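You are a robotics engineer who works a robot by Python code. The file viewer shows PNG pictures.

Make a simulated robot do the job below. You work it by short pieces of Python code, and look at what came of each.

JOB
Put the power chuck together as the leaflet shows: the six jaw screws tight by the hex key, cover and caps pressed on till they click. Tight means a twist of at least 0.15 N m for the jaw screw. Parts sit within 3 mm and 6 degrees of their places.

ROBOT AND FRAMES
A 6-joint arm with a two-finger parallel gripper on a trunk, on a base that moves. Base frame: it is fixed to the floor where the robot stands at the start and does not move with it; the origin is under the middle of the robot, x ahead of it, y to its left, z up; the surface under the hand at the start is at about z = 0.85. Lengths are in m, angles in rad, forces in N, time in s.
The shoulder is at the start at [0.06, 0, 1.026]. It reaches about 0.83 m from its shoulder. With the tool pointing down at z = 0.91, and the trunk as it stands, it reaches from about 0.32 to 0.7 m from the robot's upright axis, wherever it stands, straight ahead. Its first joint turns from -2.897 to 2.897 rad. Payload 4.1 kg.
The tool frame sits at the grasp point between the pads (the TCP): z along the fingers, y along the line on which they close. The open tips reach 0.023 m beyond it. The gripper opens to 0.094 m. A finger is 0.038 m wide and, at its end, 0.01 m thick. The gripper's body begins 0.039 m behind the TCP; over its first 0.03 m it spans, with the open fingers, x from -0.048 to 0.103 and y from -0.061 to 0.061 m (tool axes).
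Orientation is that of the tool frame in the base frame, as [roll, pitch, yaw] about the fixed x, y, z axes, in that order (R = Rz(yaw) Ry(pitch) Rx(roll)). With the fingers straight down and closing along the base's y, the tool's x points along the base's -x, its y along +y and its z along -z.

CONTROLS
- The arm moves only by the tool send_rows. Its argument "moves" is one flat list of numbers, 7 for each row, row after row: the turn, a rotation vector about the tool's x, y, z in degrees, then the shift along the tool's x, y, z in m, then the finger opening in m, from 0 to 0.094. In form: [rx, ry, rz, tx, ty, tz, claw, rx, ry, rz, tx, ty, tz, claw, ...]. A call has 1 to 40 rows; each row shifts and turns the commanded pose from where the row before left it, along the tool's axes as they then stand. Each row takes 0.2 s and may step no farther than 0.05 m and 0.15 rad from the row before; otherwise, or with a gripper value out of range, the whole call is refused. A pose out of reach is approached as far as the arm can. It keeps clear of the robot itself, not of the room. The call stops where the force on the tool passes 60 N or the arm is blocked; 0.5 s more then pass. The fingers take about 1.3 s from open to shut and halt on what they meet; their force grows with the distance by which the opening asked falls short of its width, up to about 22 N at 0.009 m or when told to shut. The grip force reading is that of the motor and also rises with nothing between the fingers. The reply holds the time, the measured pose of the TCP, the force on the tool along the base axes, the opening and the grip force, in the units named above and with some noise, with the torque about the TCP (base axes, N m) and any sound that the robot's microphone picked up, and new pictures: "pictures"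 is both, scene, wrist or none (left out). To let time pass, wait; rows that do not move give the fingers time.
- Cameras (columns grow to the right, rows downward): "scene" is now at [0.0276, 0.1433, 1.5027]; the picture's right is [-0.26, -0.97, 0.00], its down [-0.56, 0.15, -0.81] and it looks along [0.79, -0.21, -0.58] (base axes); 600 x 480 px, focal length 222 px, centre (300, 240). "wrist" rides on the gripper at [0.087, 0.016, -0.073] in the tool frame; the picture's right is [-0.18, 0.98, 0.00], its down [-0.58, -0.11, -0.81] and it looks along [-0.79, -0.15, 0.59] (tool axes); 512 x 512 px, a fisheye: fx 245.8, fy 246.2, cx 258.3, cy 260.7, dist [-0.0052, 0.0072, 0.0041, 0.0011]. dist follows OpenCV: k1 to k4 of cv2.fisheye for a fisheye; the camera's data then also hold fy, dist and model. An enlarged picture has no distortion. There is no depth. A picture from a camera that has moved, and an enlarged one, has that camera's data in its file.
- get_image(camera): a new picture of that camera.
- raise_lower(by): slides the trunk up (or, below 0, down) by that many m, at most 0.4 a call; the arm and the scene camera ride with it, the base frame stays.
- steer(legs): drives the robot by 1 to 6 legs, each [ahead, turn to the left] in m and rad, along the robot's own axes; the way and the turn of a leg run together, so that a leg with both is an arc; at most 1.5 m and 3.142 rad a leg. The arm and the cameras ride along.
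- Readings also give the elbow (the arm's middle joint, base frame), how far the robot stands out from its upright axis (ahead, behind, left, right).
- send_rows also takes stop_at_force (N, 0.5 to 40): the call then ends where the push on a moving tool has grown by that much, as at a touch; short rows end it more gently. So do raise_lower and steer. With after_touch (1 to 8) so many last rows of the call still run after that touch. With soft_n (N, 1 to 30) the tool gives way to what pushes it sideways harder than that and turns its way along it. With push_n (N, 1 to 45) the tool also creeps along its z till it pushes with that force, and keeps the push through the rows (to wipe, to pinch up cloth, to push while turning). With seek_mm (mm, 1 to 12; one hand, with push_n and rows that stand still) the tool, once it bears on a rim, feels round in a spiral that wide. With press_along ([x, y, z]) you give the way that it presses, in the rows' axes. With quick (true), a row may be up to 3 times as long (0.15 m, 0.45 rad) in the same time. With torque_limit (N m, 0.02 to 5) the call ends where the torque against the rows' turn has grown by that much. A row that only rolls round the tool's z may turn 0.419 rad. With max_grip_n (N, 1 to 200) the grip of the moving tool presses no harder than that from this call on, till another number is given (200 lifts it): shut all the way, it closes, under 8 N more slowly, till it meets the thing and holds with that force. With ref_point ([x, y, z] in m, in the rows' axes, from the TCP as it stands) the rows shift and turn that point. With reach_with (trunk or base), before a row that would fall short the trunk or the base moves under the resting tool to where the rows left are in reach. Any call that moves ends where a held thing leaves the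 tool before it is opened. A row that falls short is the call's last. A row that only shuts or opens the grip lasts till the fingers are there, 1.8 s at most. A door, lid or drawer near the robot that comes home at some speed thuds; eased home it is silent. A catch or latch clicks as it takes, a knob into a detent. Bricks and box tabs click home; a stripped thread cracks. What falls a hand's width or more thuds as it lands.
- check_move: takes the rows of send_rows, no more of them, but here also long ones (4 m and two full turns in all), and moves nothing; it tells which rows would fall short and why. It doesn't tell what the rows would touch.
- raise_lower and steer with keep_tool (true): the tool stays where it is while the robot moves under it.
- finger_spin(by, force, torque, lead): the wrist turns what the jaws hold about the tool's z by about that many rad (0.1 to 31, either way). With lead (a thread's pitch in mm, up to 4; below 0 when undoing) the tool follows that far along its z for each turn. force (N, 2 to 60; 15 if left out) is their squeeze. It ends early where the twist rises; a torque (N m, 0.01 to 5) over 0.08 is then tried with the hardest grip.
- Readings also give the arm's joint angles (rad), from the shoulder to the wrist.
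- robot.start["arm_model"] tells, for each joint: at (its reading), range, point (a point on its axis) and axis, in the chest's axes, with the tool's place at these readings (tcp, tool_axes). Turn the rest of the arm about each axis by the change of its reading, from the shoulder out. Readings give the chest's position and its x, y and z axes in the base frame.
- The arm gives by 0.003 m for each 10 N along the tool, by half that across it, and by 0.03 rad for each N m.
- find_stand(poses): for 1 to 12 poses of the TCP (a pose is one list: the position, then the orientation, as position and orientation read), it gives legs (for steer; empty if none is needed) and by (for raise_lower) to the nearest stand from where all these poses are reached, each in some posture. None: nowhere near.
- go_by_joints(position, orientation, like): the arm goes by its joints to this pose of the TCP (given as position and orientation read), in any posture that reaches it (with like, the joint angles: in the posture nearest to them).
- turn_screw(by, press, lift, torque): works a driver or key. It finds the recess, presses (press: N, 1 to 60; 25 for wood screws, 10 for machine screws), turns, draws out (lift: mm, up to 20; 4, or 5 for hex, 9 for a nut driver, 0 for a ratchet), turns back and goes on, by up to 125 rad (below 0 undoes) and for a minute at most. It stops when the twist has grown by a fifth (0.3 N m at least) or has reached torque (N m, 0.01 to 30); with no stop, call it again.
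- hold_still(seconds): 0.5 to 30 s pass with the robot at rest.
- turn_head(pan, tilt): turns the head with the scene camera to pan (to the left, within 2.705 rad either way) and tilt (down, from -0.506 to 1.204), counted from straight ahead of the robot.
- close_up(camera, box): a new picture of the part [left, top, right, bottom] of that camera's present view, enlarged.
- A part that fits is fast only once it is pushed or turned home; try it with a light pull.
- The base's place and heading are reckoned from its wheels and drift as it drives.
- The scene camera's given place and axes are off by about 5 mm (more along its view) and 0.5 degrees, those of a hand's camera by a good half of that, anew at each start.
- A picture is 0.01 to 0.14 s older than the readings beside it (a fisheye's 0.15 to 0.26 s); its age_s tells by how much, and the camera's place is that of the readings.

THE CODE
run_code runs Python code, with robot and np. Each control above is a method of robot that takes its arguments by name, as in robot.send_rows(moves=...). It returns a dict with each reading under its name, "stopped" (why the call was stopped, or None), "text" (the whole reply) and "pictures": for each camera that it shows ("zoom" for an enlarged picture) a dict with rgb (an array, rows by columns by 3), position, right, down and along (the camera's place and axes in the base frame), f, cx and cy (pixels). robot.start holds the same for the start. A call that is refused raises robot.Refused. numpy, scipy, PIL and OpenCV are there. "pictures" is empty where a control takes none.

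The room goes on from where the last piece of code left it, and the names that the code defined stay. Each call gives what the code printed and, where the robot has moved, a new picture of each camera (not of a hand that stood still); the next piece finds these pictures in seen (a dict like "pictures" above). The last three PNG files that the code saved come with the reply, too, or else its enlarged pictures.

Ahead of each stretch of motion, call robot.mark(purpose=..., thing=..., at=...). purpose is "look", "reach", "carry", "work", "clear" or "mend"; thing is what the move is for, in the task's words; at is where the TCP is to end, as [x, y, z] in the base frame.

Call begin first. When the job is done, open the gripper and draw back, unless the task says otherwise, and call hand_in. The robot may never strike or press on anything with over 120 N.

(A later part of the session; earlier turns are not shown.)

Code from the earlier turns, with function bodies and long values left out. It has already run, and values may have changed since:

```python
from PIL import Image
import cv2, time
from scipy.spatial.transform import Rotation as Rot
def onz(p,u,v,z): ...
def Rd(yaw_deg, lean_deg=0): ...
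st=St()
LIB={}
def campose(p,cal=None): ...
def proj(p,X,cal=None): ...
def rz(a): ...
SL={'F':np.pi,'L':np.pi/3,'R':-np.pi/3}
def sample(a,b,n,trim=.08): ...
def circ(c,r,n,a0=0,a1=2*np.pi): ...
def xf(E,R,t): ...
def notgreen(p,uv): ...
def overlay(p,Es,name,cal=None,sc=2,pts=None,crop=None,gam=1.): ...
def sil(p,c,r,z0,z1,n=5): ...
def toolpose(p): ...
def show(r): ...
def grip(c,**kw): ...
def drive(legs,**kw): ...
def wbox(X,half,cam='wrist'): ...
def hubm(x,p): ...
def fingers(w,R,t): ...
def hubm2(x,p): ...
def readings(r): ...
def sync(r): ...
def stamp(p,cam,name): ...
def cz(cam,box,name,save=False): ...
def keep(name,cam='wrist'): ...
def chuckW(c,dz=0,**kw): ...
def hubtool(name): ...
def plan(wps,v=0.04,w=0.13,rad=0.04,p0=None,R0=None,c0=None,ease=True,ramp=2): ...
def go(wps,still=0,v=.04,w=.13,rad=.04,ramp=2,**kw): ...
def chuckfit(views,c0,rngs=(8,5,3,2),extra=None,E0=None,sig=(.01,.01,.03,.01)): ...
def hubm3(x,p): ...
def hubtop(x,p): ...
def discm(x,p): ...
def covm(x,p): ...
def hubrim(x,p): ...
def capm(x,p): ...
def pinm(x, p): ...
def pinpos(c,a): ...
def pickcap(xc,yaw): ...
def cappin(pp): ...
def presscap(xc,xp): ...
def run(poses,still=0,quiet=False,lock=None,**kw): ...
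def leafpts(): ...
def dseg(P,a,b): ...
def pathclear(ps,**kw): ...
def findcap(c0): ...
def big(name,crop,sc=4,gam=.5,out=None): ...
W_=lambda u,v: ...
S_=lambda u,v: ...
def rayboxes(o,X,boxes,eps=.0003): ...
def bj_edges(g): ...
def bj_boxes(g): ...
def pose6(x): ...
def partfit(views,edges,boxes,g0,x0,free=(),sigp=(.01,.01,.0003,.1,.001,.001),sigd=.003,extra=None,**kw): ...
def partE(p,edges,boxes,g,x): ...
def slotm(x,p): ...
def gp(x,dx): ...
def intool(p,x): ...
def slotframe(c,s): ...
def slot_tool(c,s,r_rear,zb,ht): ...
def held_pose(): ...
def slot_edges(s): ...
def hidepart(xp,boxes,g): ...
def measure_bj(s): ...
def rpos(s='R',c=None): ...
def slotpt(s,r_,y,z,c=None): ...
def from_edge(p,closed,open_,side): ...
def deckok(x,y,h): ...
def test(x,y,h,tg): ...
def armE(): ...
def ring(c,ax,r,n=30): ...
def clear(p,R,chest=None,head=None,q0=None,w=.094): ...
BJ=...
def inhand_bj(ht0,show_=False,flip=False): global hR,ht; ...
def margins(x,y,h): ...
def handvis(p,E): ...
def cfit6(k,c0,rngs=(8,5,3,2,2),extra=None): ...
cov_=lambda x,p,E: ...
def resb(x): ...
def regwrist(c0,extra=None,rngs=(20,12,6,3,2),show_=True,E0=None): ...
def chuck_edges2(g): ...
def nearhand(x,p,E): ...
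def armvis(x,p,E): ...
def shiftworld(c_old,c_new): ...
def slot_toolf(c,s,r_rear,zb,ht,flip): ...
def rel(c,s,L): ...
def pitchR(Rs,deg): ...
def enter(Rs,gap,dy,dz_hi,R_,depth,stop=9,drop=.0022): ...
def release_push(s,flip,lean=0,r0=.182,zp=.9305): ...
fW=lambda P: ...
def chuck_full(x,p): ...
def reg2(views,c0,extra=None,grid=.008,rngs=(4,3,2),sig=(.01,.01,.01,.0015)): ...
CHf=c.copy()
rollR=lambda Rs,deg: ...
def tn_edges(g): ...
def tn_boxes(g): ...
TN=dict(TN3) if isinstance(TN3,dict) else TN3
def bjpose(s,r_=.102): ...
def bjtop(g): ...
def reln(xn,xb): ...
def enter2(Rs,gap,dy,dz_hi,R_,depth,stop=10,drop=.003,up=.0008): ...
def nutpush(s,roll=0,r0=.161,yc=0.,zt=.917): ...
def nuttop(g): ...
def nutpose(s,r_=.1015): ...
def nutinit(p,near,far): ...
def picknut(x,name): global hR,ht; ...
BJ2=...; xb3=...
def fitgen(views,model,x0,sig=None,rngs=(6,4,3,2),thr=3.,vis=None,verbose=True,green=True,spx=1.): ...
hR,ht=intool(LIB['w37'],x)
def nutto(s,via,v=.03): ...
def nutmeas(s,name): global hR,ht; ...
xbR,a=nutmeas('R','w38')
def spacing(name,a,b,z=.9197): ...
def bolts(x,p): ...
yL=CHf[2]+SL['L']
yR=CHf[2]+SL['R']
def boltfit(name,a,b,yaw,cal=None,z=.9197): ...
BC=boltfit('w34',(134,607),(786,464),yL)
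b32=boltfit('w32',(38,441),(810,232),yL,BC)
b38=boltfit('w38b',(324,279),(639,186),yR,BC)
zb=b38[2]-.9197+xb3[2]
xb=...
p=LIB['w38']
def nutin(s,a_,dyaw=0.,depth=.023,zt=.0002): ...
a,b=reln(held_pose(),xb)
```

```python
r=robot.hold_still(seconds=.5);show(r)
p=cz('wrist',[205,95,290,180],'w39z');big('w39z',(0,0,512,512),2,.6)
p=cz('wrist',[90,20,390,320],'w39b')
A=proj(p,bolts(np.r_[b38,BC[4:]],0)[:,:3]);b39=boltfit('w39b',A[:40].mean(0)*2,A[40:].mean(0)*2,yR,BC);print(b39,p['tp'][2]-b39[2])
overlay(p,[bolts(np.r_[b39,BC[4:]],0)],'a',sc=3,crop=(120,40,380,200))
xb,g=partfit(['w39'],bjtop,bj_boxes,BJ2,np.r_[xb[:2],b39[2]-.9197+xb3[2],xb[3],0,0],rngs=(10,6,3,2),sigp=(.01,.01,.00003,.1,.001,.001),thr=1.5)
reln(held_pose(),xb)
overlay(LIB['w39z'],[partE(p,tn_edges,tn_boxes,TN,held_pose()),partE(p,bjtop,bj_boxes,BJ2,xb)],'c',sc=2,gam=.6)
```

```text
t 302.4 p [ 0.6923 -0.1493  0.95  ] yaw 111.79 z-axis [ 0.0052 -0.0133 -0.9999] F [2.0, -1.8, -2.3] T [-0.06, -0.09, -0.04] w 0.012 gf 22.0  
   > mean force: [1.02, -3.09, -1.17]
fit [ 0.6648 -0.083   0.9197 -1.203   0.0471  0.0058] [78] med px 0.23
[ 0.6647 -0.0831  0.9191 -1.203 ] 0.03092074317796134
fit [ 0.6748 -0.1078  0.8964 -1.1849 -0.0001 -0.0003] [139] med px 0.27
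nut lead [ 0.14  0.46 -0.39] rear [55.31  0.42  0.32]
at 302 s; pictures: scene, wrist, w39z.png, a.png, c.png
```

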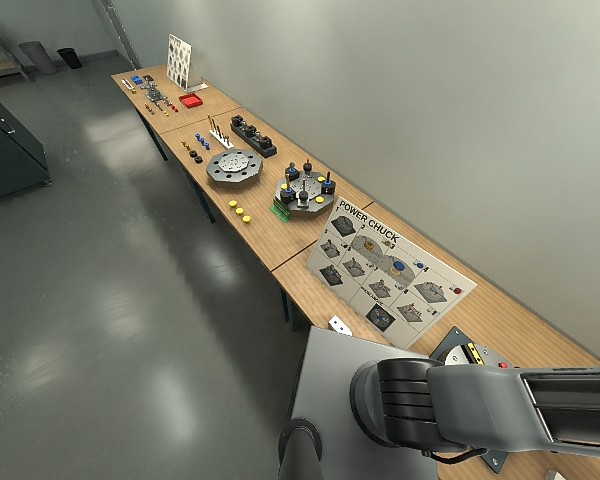

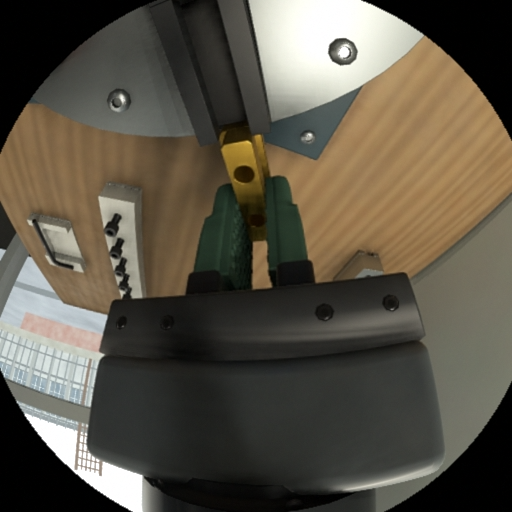

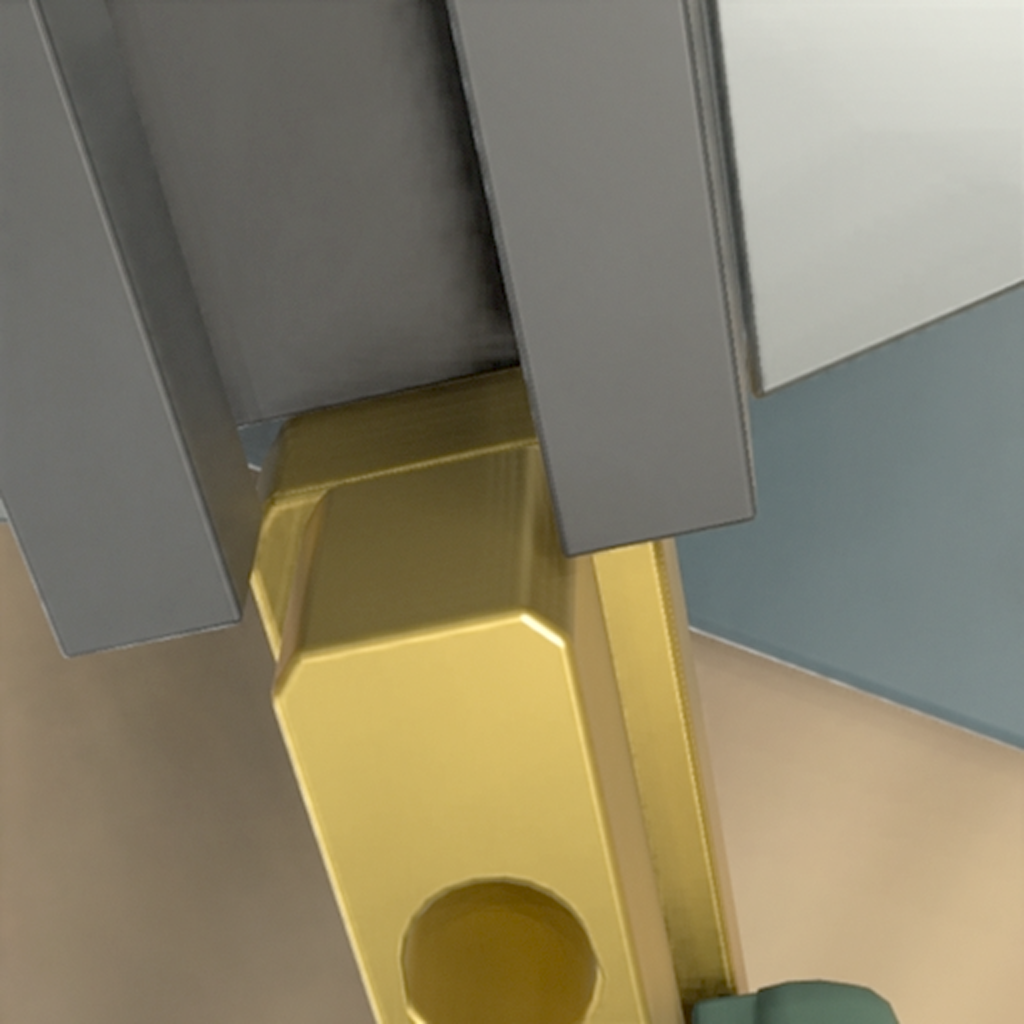

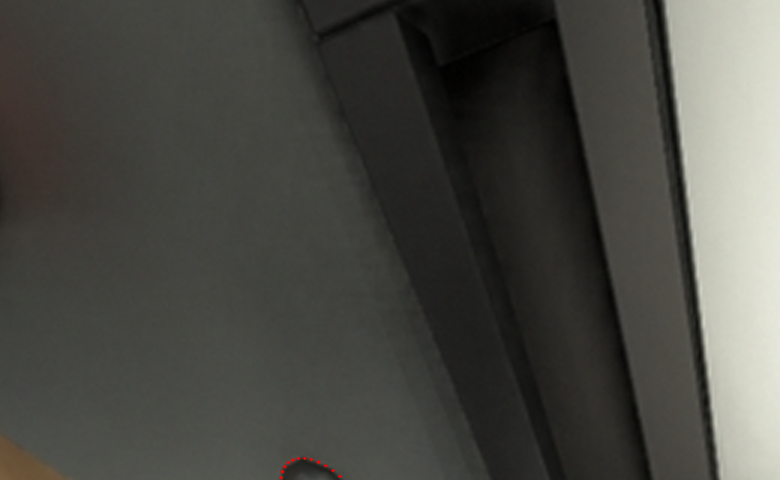

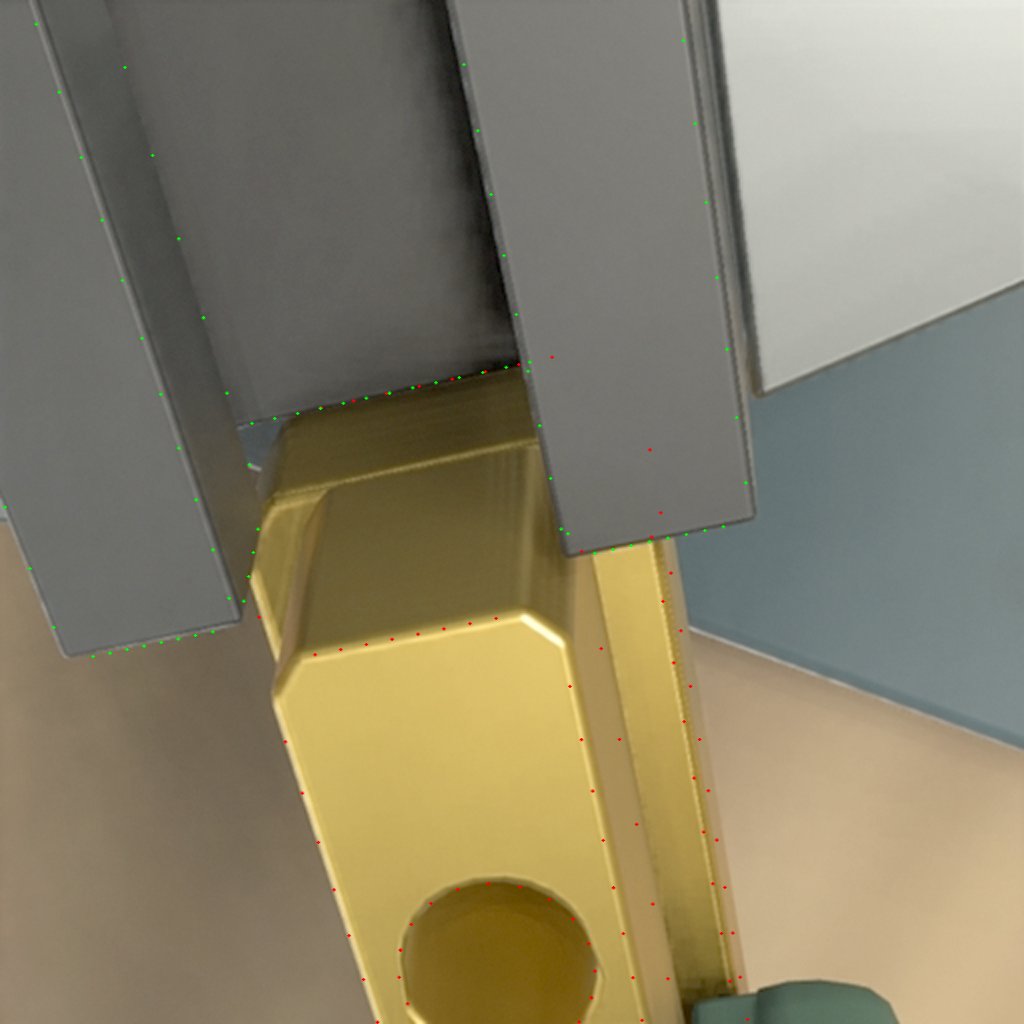

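```python
Rs=slotframe(CHf,'R')[0]@rz(.009);c0p=st.cp.copy();a=st.cp+Rs@[.0008,-.0004,.0002];b=a+[0,0,.0004];d=b+Rs@[-.005,0,0];e=d+Rs@[-.019,0,0]
ps=[(a,st.cR,0.),(b,st.cR,0.)]+plan([(d,)],p0=b,v=.001,ramp=0)+plan([(e,)],p0=d,v=.002,ramp=0)
r=run(ps,stop_at_force=10,still=2)
print((st.cp-c0p)@Rs,(st.m-c0p)@Rs)
p=cz('wrist',[205,95,290,180],'w40z');big('w40z',(0,0,512,512),2,.6)
```

```text
t 304.7 p [ 0.6913 -0.148   0.9506] yaw 111.92 z-axis [ 0.0054 -0.0153 -0.9999] F [0.5, -2.9, -0.8] T [-0.09, -0.04, 0.01] w 0.012 gf 22.1 STOP: stopped in row 9: the force on the tool changed by as much as was asked; the commanded pose now lies on the row's line, as far along as the tool got
   cam-cmd [  7.6 -19.9   0.7] tcp-cmd [  7.9 -20.4   0.5] deg [-0.83 -0.34  0.16] q [1.379, 0.609, 0.0, 1.943, -0.01, 0.574, 0.305] chest z 1.1538
[-0.0016 -0.0004  0.0006] [-0.0016 -0.0007  0.0012]
at 305 s; pictures: scene, wrist, w40z.png
```

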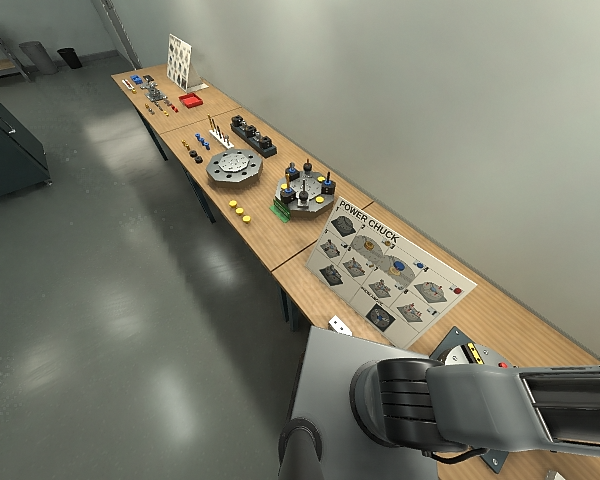

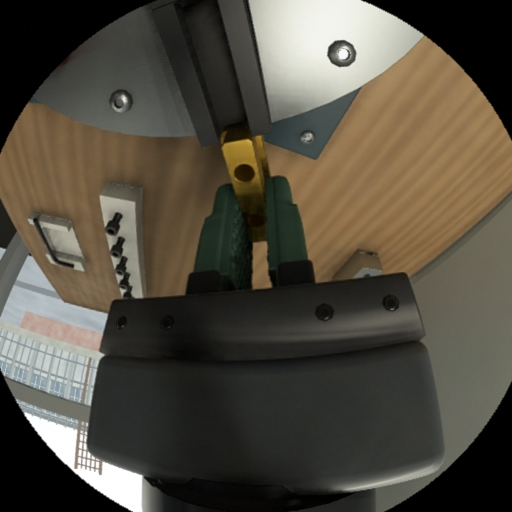

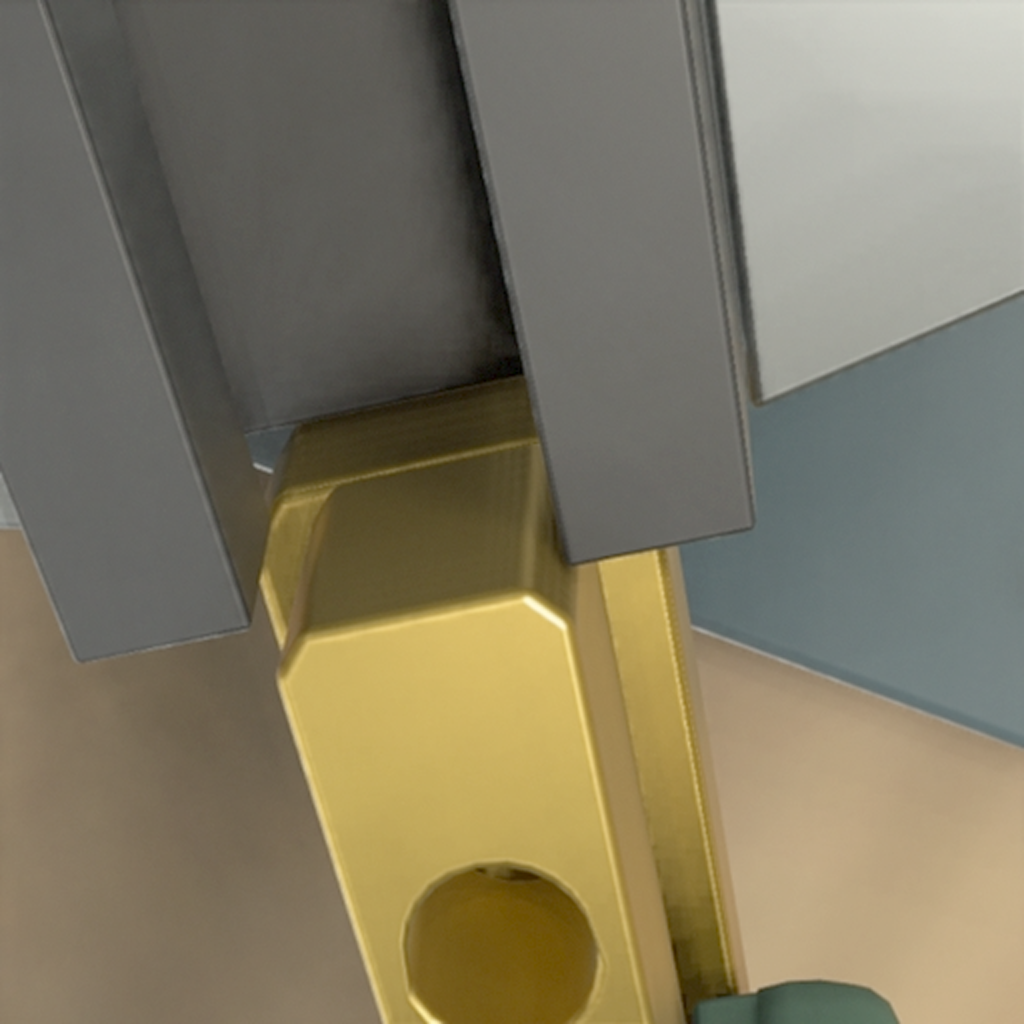

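```python
cz('wrist',[150,50,350,250],'w40');p=cz('wrist',[90,20,390,320],'w40b')
def nuttop2(g):
    L,b,h1=g['L'],g['b'],g['h1']
    return np.vstack([nuttop(g),sample([-.003,b,h1],[-L+.003,b,h1],18,.03),sample([-.003,-b,h1],[-L+.003,-b,h1],18,.03),sample([-L,-b+.0025,h1],[-L,b-.0025,h1],10)])
for k in ('w39z','w40z'): pass
xn0,_=partfit(['w39','w39z'],nuttop,tn_boxes,TN,np.r_[LIB['w39']['tp']+LIB['w39']['tR']@ht,held_pose()[3:]],rngs=(6,4,3,2),sigp=(.002,.002,.002,.02,.002,.08));a0,b0=intool(LIB['w39'],xn0);print(b0,Rot.from_matrix(a0).as_euler('xyz',degrees=True))
xn,_=partfit(['w40','w40z'],nuttop,tn_boxes,TN,held_pose(),rngs=(14,10,6,4,3,2),sigp=(.003,.003,.003,.02,.002,.08));a1,b1=intool(p,xn);print(b1,Rot.from_matrix(a1).as_euler('xyz',degrees=True))
A=proj(p,bolts(np.r_[b38,BC[4:]],0)[:,:3]);b40=boltfit('w40b',A[:40].mean(0)*2,A[40:].mean(0)*2,yR,BC);print(b40,p['tp'][2]-b40[2])
xb,g=partfit(['w40'],bjtop,bj_boxes,BJ2,np.r_[xb[:2],b40[2]-.9197+xb3[2],xb[3],0,0],rngs=(10,6,3,2),sigp=(.01,.01,.00003,.1,.001,.001),thr=1.5)
reln(xn,xb)
overlay(LIB['w40'],[partE(p,tn_edges,tn_boxes,TN,xn),partE(p,bjtop,bj_boxes,BJ2,xb)],'a',sc=2,gam=.6)
overlay(LIB['w40z'],[partE(p,tn_edges,tn_boxes,TN,xn),partE(p,bjtop,bj_boxes,BJ2,xb)],'c',sc=2,gam=.6)
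```

```text
fit [ 0.6959 -0.1582  0.9187 -1.1861  0.0012 -0.0058] [69, 37] med px 0.24
[-0.0091  0.      0.0314] [-179.9239   -0.485   179.7488]
fit [ 0.6953 -0.1577  0.9198 -1.1837  0.0013 -0.0464] [73, 40] med px 0.26
[-0.01   0.     0.031] [-179.8793    1.7264  179.7472]
fit [ 0.664  -0.0826  0.9197 -1.2016  0.0464  0.0057] [76] med px 0.13
[ 0.6638 -0.083   0.9177 -1.2016] 0.0328968676258683
fit [ 0.674  -0.1077  0.895  -1.1843 -0.0001  0.    ] [122] med px 0.31
nut lead [-0.74  0.84  0.61] rear [54.37  0.88  3.17]
at 305 s; pictures: a.png, c.png
```

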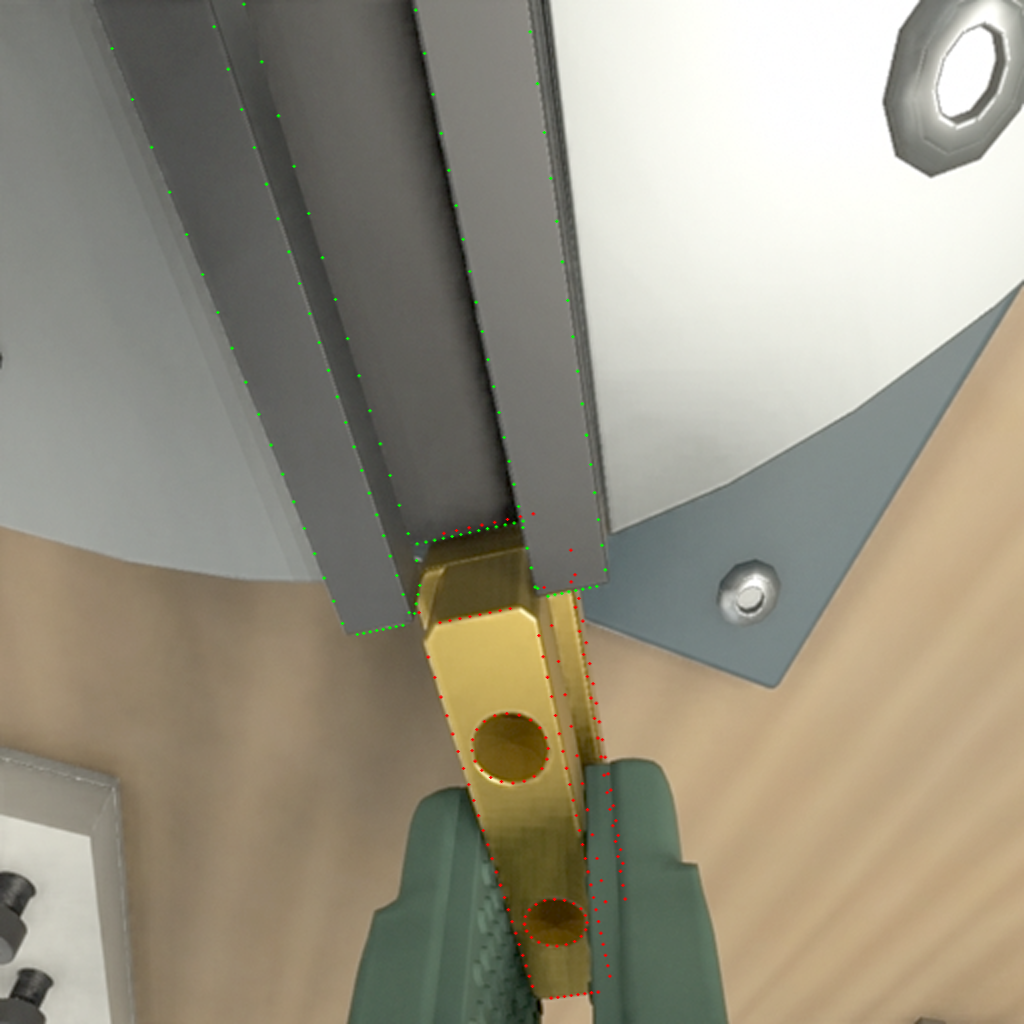

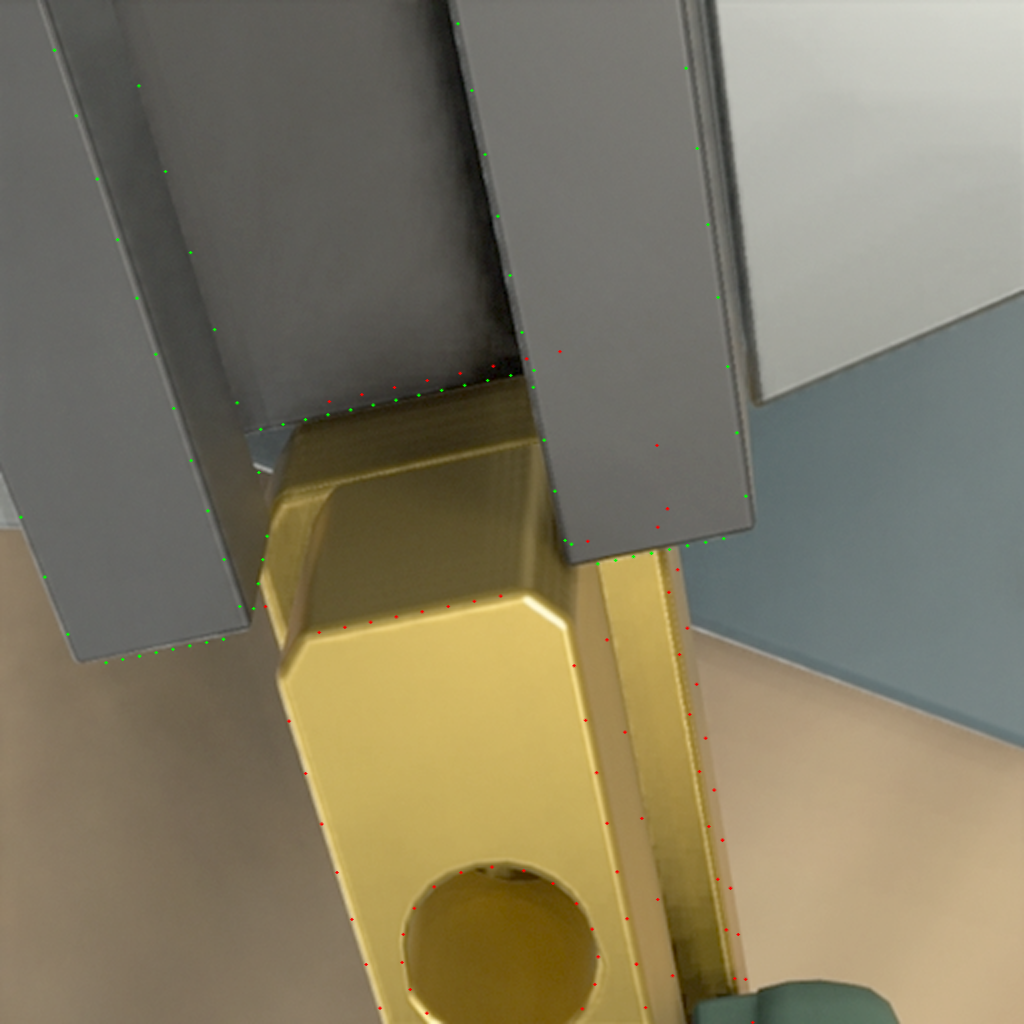

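```python
hR,ht=a1,b1
Rn,tn_=pose6(xn);lead=tn_+Rn@[-TN['L'],0,0]
Rt=Rd(np.degrees(xb[3])+180);R_=pitchR(Rs,1.7)@Rt
print('nut x axis after',R_@hR[:,0])
tgt=lead+Rs@[.0032,-.0008,.0008]-R_@(st.R.T@(lead-st.p));print((tgt-st.cp)@Rs)
robot.mark(purpose='mend',thing='T-nut',at=list(tgt))
r=run([(st.cp+Rs@[.002,0,0],st.cR,0.),(tgt,R_,0.)],still=3)
def nutmeas2(s,name,xb0,b0):
    global hR,ht
    cz('wrist',[150,50,350,250],name);cz('wrist',[205,95,290,180],name+'z');p=cz('wrist',[90,10,390,310],name+'b')
    xn,_=partfit([name,name+'z'],tn_edges,tn_boxes,TN,held_pose(),rngs=(6,4,3,2),sigp=(.001,.001,.001,.01,.001,.02));a1,b1=intool(p,xn);print(b1,Rot.from_matrix(a1).as_euler('xyz',degrees=True))
    A=proj(p,bolts(np.r_[b0,BC[4:]],0)[:,:3]);b=boltfit(name+'b',A[:40].mean(0)*2,A[40:].mean(0)*2,b0[3],BC);print(b,p['tp'][2]-b[2])
    xb,g=partfit([name],bjtop,bj_boxes,BJ2,np.r_[xb0[:2],b[2]-.9197+xb3[2],xb0[3],0,0],rngs=(10,6,3,2),sigp=(.01,.01,.00003,.1,.001,.001),thr=1.5)
    overlay(p,[bolts(np.r_[b,BC[4:]],0)],'a',sc=2,crop=(100,50,400,250))
    overlay(LIB[name+'z'],[partE(p,tn_edges,tn_boxes,TN,xn),partE(p,bjtop,bj_boxes,BJ2,xb)],'c',sc=2,gam=.6)
    return xn,xb,reln(xn,xb)
xn,xb,(a,b)=nutmeas2('R','w41',xb,b39)
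```

```text
nut x axis after [ 0.381  -0.9246  0.0005]
[ 0.0047 -0.0006 -0.0013]
t 305.8 p [ 0.6925 -0.1526  0.9493] yaw 112.40 z-axis [-0.0079  0.0209 -0.9998] F [0.2, -0.1, -1.9] T [-0.03, 0.02, -0.02] w 0.012 gf 22.1  
   > mean force: [0.23, -0.45, -1.27]
   cam-cmd [ 0.6  1.  -1.6] tcp-cmd [ 0.8  2.7 -0.2] deg [-0.38 -0.19  0.26] q [1.389, 0.635, 0.0, 1.902, 0.016, 0.625, 0.267] chest z 1.1538
fit [ 0.6966 -0.1619  0.9178 -1.1668  0.0028 -0.0228] [91, 63] med px 0.39
[-0.0109  0.0002  0.0313] [-179.8955    2.5823  179.2537]
fit [ 0.6639 -0.0842  0.9197 -1.2002  0.0471  0.0058] [69] med px 0.12
[ 0.6639 -0.0843  0.9192 -1.2002] 0.03014019195378459
fit [ 0.6741 -0.1089  0.8965 -1.1822 -0.0002 -0.0001] [117] med px 0.52
nut lead [ 2.45 -0.14 -1.62] rear [57.6   0.71 -0.36]
at 306 s; pictures: scene, wrist, a.png, c.png
```

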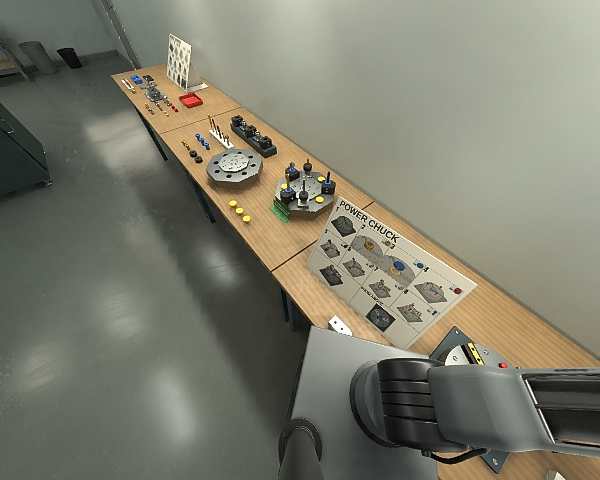

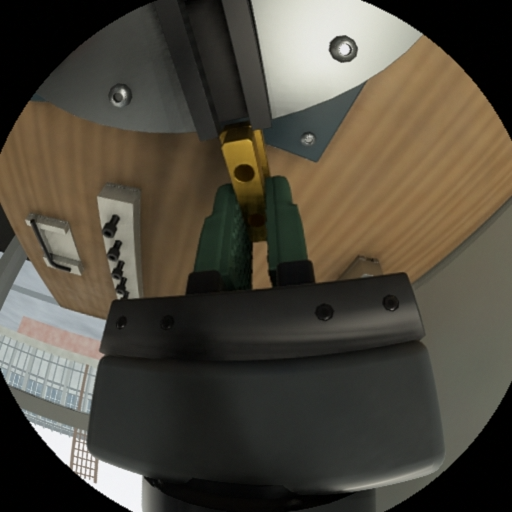

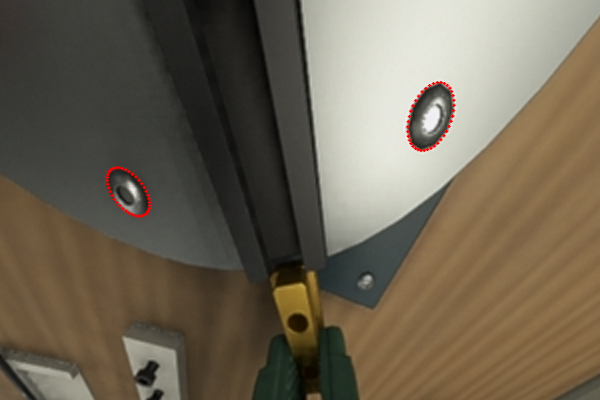

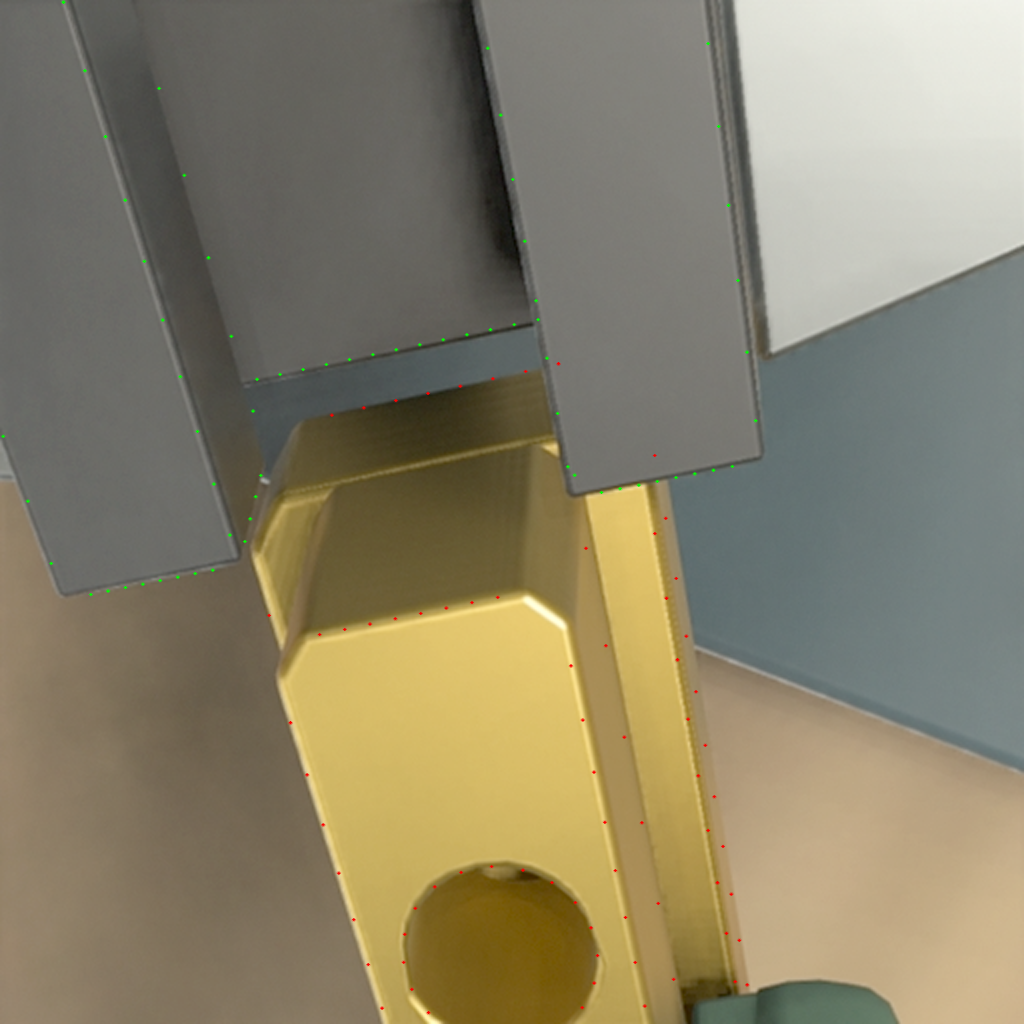

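```python
hR,ht=intool(LIB['w41'],xn)
def nutalign(s,xn,xb,gap=.001,zt=.0015):
    Rb,tb=pose6(xb);Rb=rz(xb[3]);Rn,tn_=pose6(xn);lead=tn_+Rn@[-TN['L'],0,0]
    dR=Rb@Rn.T;lt=tb+Rb@[gap,0,BJ['z1']+zt]
    return lt-dR@(lead-st.p),dR@st.cR,Rb
tgt,R_,Rs=nutalign('R',xn,xb);print((tgt-st.cp)@Rs,Rot.from_matrix(R_@st.cR.T).as_rotvec(degrees=True)@Rs)
robot.mark(purpose='work',thing='T-nut',at=list(tgt+Rs@[-.024,0,0]))
r=run([(tgt+Rs@[.001,0,0],R_,0.),(tgt,R_,0.)],quiet=True);c0p=st.cp.copy()
ax=list(map(float,R_.T@(-Rs[:,0])))
ps=[(tgt,R_,0.)]*2+[(tgt+[0,0,-.0002*i],R_,0.) for i in range(1,10)]
r=run(ps,push_n=3,press_along=ax);print(r['text'][:400]);print((st.m-c0p)@Rs)
p=cz('wrist',[205,95,290,180],'w42z');big('w42z',(0,0,512,512),2,.6)
```

```text
[-0.0007 -0.0005  0.0021] [-0.1698  1.3046 -0.8851]
t 308.9 p [ 0.6894 -0.1472  0.9489] yaw 111.51 z-axis [-0.0186  0.0491 -0.9986] F [0.4, -0.9, 0.6] T [0.05, 0.0, 0.01] w 0.012 gf 22.2  
   cam-cmd [-1.7  4.7 -0.9] tcp-cmd [-3.1  5.1 -0.5] deg [ 0.08 -0.19  0.24] q [1.391, 0.634, 0.0, 1.902, 0.028, 0.654, 0.272] chest z 1.1538
t: 308.9
position: [0.6887, -0.147, 0.9491]
orientation: [3.14, -0.052, 1.944]
contact_force: [0.4, -0.9, 0.6]
torque: [0.05, 0.0, 0.01]
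gripper_width: 0.012
gripper_force: 22.2
joint angles: [1.391, 0.634, 0.0, 1.902, 0.028, 0.654, 0.272]
elbow: [0.5557, 0.0187, 1.3837]
joints allow a turn about the tool's z of: [2.618, -3.142]
trunk travel left (down, up): [-0.583, 0.007]
robot x, y, heading: [0
[-0.0054 -0.0003 -0.0025]
at 309 s; pictures: scene, wrist, w42z.png
```

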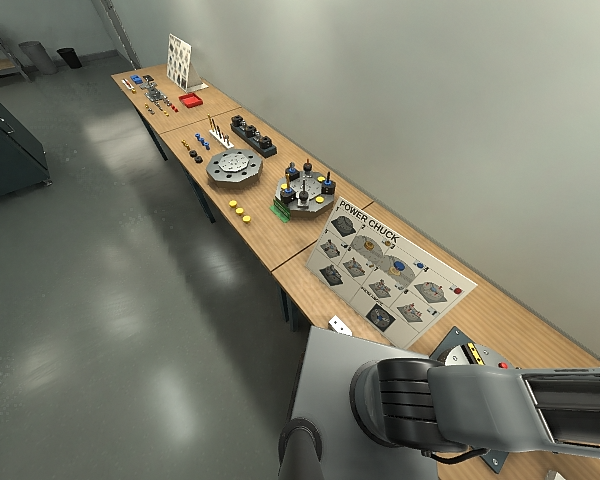

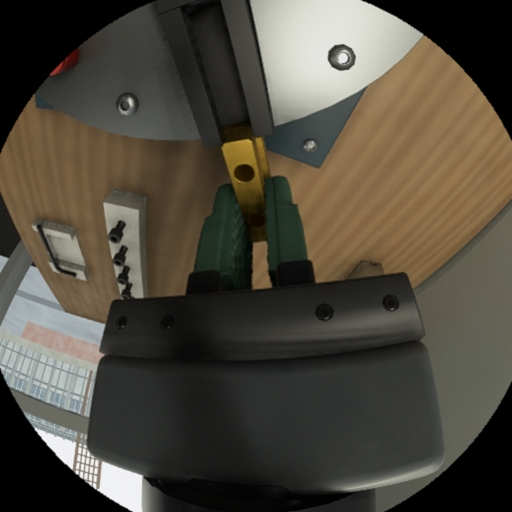

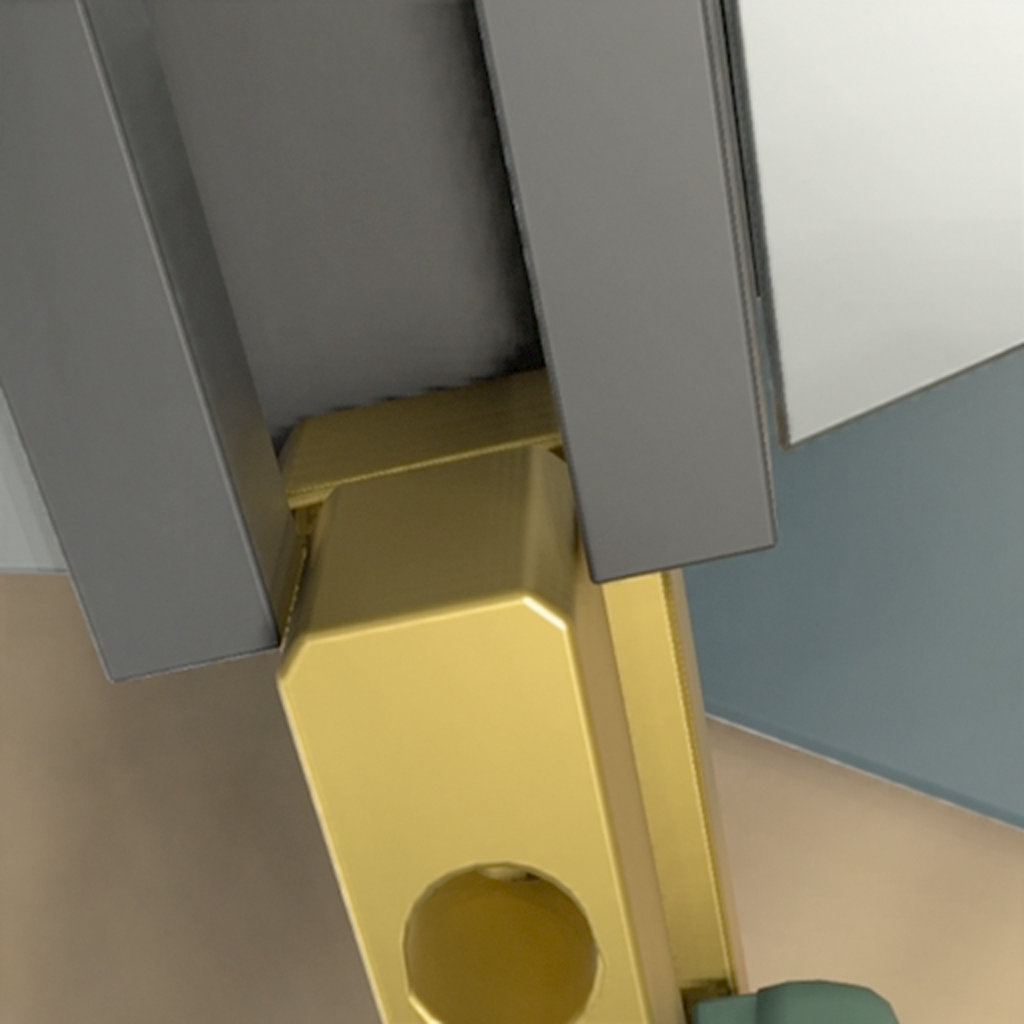

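```python
c0p=st.cp.copy();d=st.cp+Rs@[-.003,0,.0003];e=d+Rs@[-.016,0,0]
r=run(plan([(d,)],v=.0012,ramp=0)+plan([(e,)],p0=d,v=.002,ramp=0),stop_at_force=9)
adv=-((st.m-c0p)@Rs)[0];print(adv,rpos('R'))
if adv>.013:
    yc=((xb[:3]-slotframe(CHf,'R')[1])@slotframe(CHf,'R')[0])[1];print(yc)
    r=nutpush('R',0,r0=rpos('R')[0]+.011+.019+.004,yc=yc)
    r=robot.hold_still(seconds=.5);show(r)
cz('wrist',[140,30,380,270],'w43');big('w43',(0,0,512,512),2,.6)
```

```text
t 311.4 p [ 0.6822 -0.1296  0.9492] yaw 111.42 z-axis [-0.0181  0.0462 -0.9988] F [-0.5, -1.2, -0.4] T [0.0, 0.01, 0.02] w 0.012 gf 22.4  
   cam-cmd [ 1.4 -0.6  0.7] tcp-cmd [1.5 1.  0.5] deg [-0.08 -0.22  0.16] q [1.377, 0.597, 0.0, 1.977, 0.03, 0.616, 0.284] chest z 1.1538
0.01862777712413418 [0.1236 0.001  0.9503]
-0.0004475356267828564
min clearance (0.189, 'cam') ik err 0.0 end q [1.4  0.67 0.   1.88 0.   0.6  0.29]
t 316.7 p [ 0.6806 -0.1243  0.9403] yaw 111.23 z-axis [ 0.0052 -0.0042 -1.    ] F [2.5, -5.3, -1.3] T [-0.04, -0.03, -0.01] w 0.002 gf 0.7  
   cam-cmd [ 1.4 -1.6 -0.4] tcp-cmd [ 2.6 -1.3 -0.4] deg [-0.19 -0.25 -0.07] q [1.365, 0.592, 0.0, 2.03, 0.002, 0.511, 0.319] chest z 1.1536
[0.1191 0.0009 0.9406]
t 317.2 p [ 0.6806 -0.1243  0.9403] yaw 111.23 z-axis [ 0.0052 -0.0042 -1.    ] F [1.5, -5.2, 0.5] T [-0.05, -0.02, 0.03] w 0.002 gf 0.2  
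   > mean force: [1.72, -5.31, -0.52]
at 317 s; pictures: scene, wrist, w43.png
```

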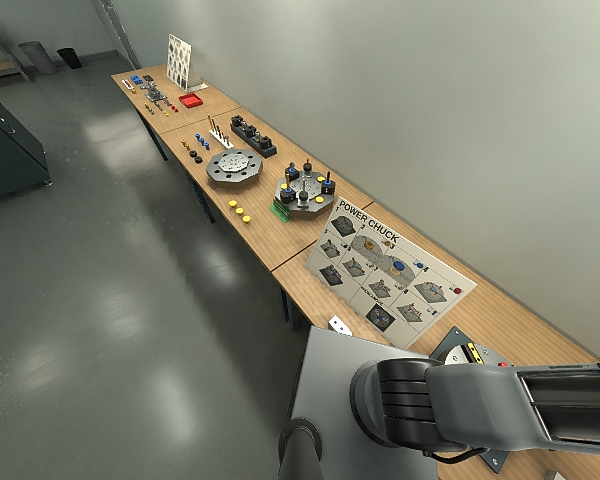

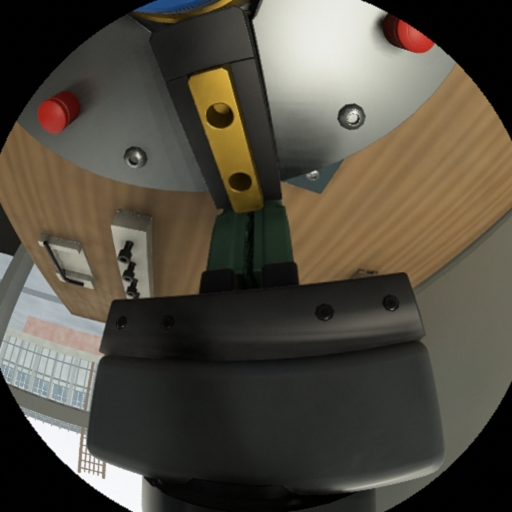

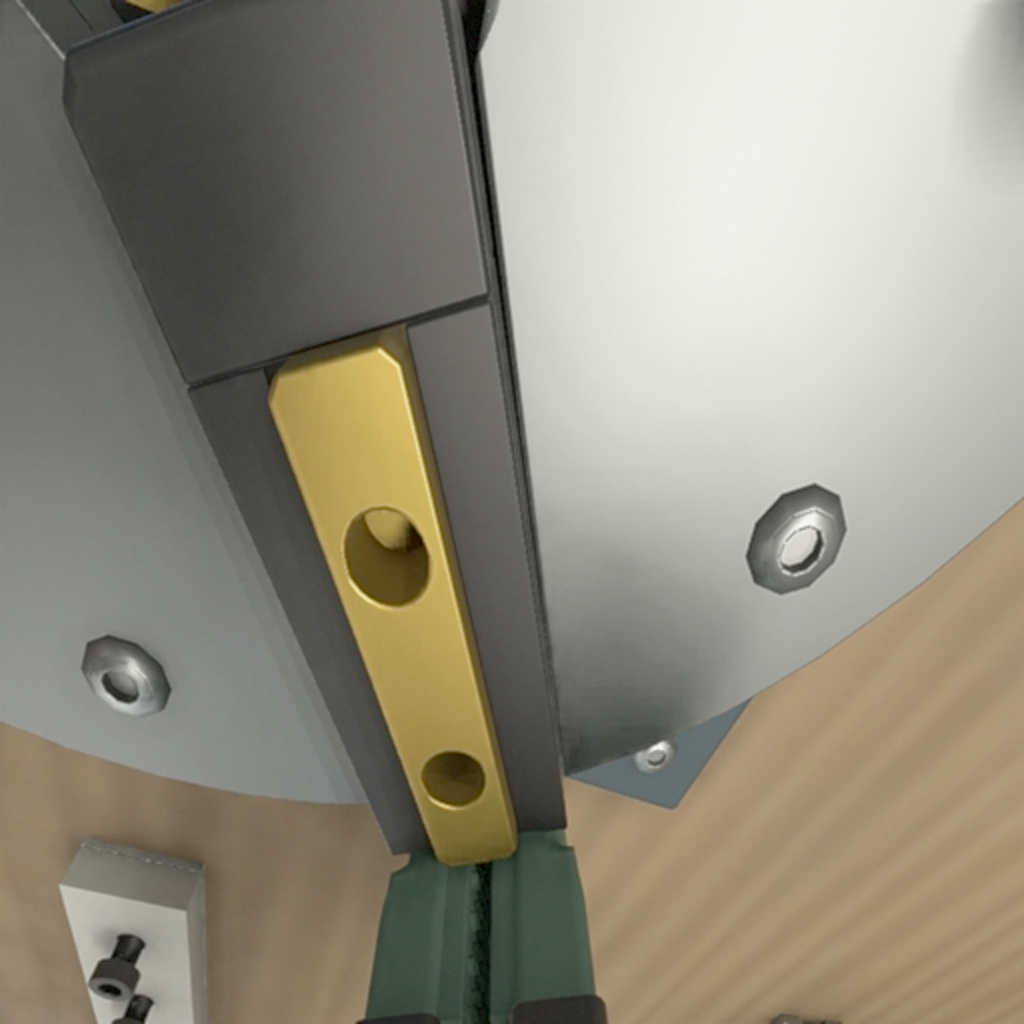

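```python
xnR,_=partfit(['w43'],nuttop,tn_boxes,TN,nutpose('R'),rngs=(12,6,3,2),sigp=(.01,.01,.002,.1,.003,.003));print((xnR[:3]-slotframe(CHf,'R')[1])@slotframe(CHf,'R')[0])
for k in ('s10tn','w26tn','s10tj'):
    print(k,LIB[k]['odo'],LIB[k]['rgb'].shape);Image.fromarray(cv2.resize(LIB[k]['rgb'],None,fx=2,fy=2,interpolation=cv2.INTER_CUBIC)).save(k+'.png')
```

```text
fit [ 0.6731 -0.1062  0.918  -1.1903 -0.0005  0.0013] [99] med px 0.43
[ 0.0981 -0.0004  0.9186]
s10tn [ 0.0656 -0.0031  0.479 ] (480, 600, 3)
w26tn [ 0.0656 -0.0031  0.479 ] (512, 512, 3)
s10tj [ 0.0656 -0.0031  0.479 ] (480, 600, 3)
at 317 s; pictures: s10tn.png, w26tn.png, s10tj.png
```

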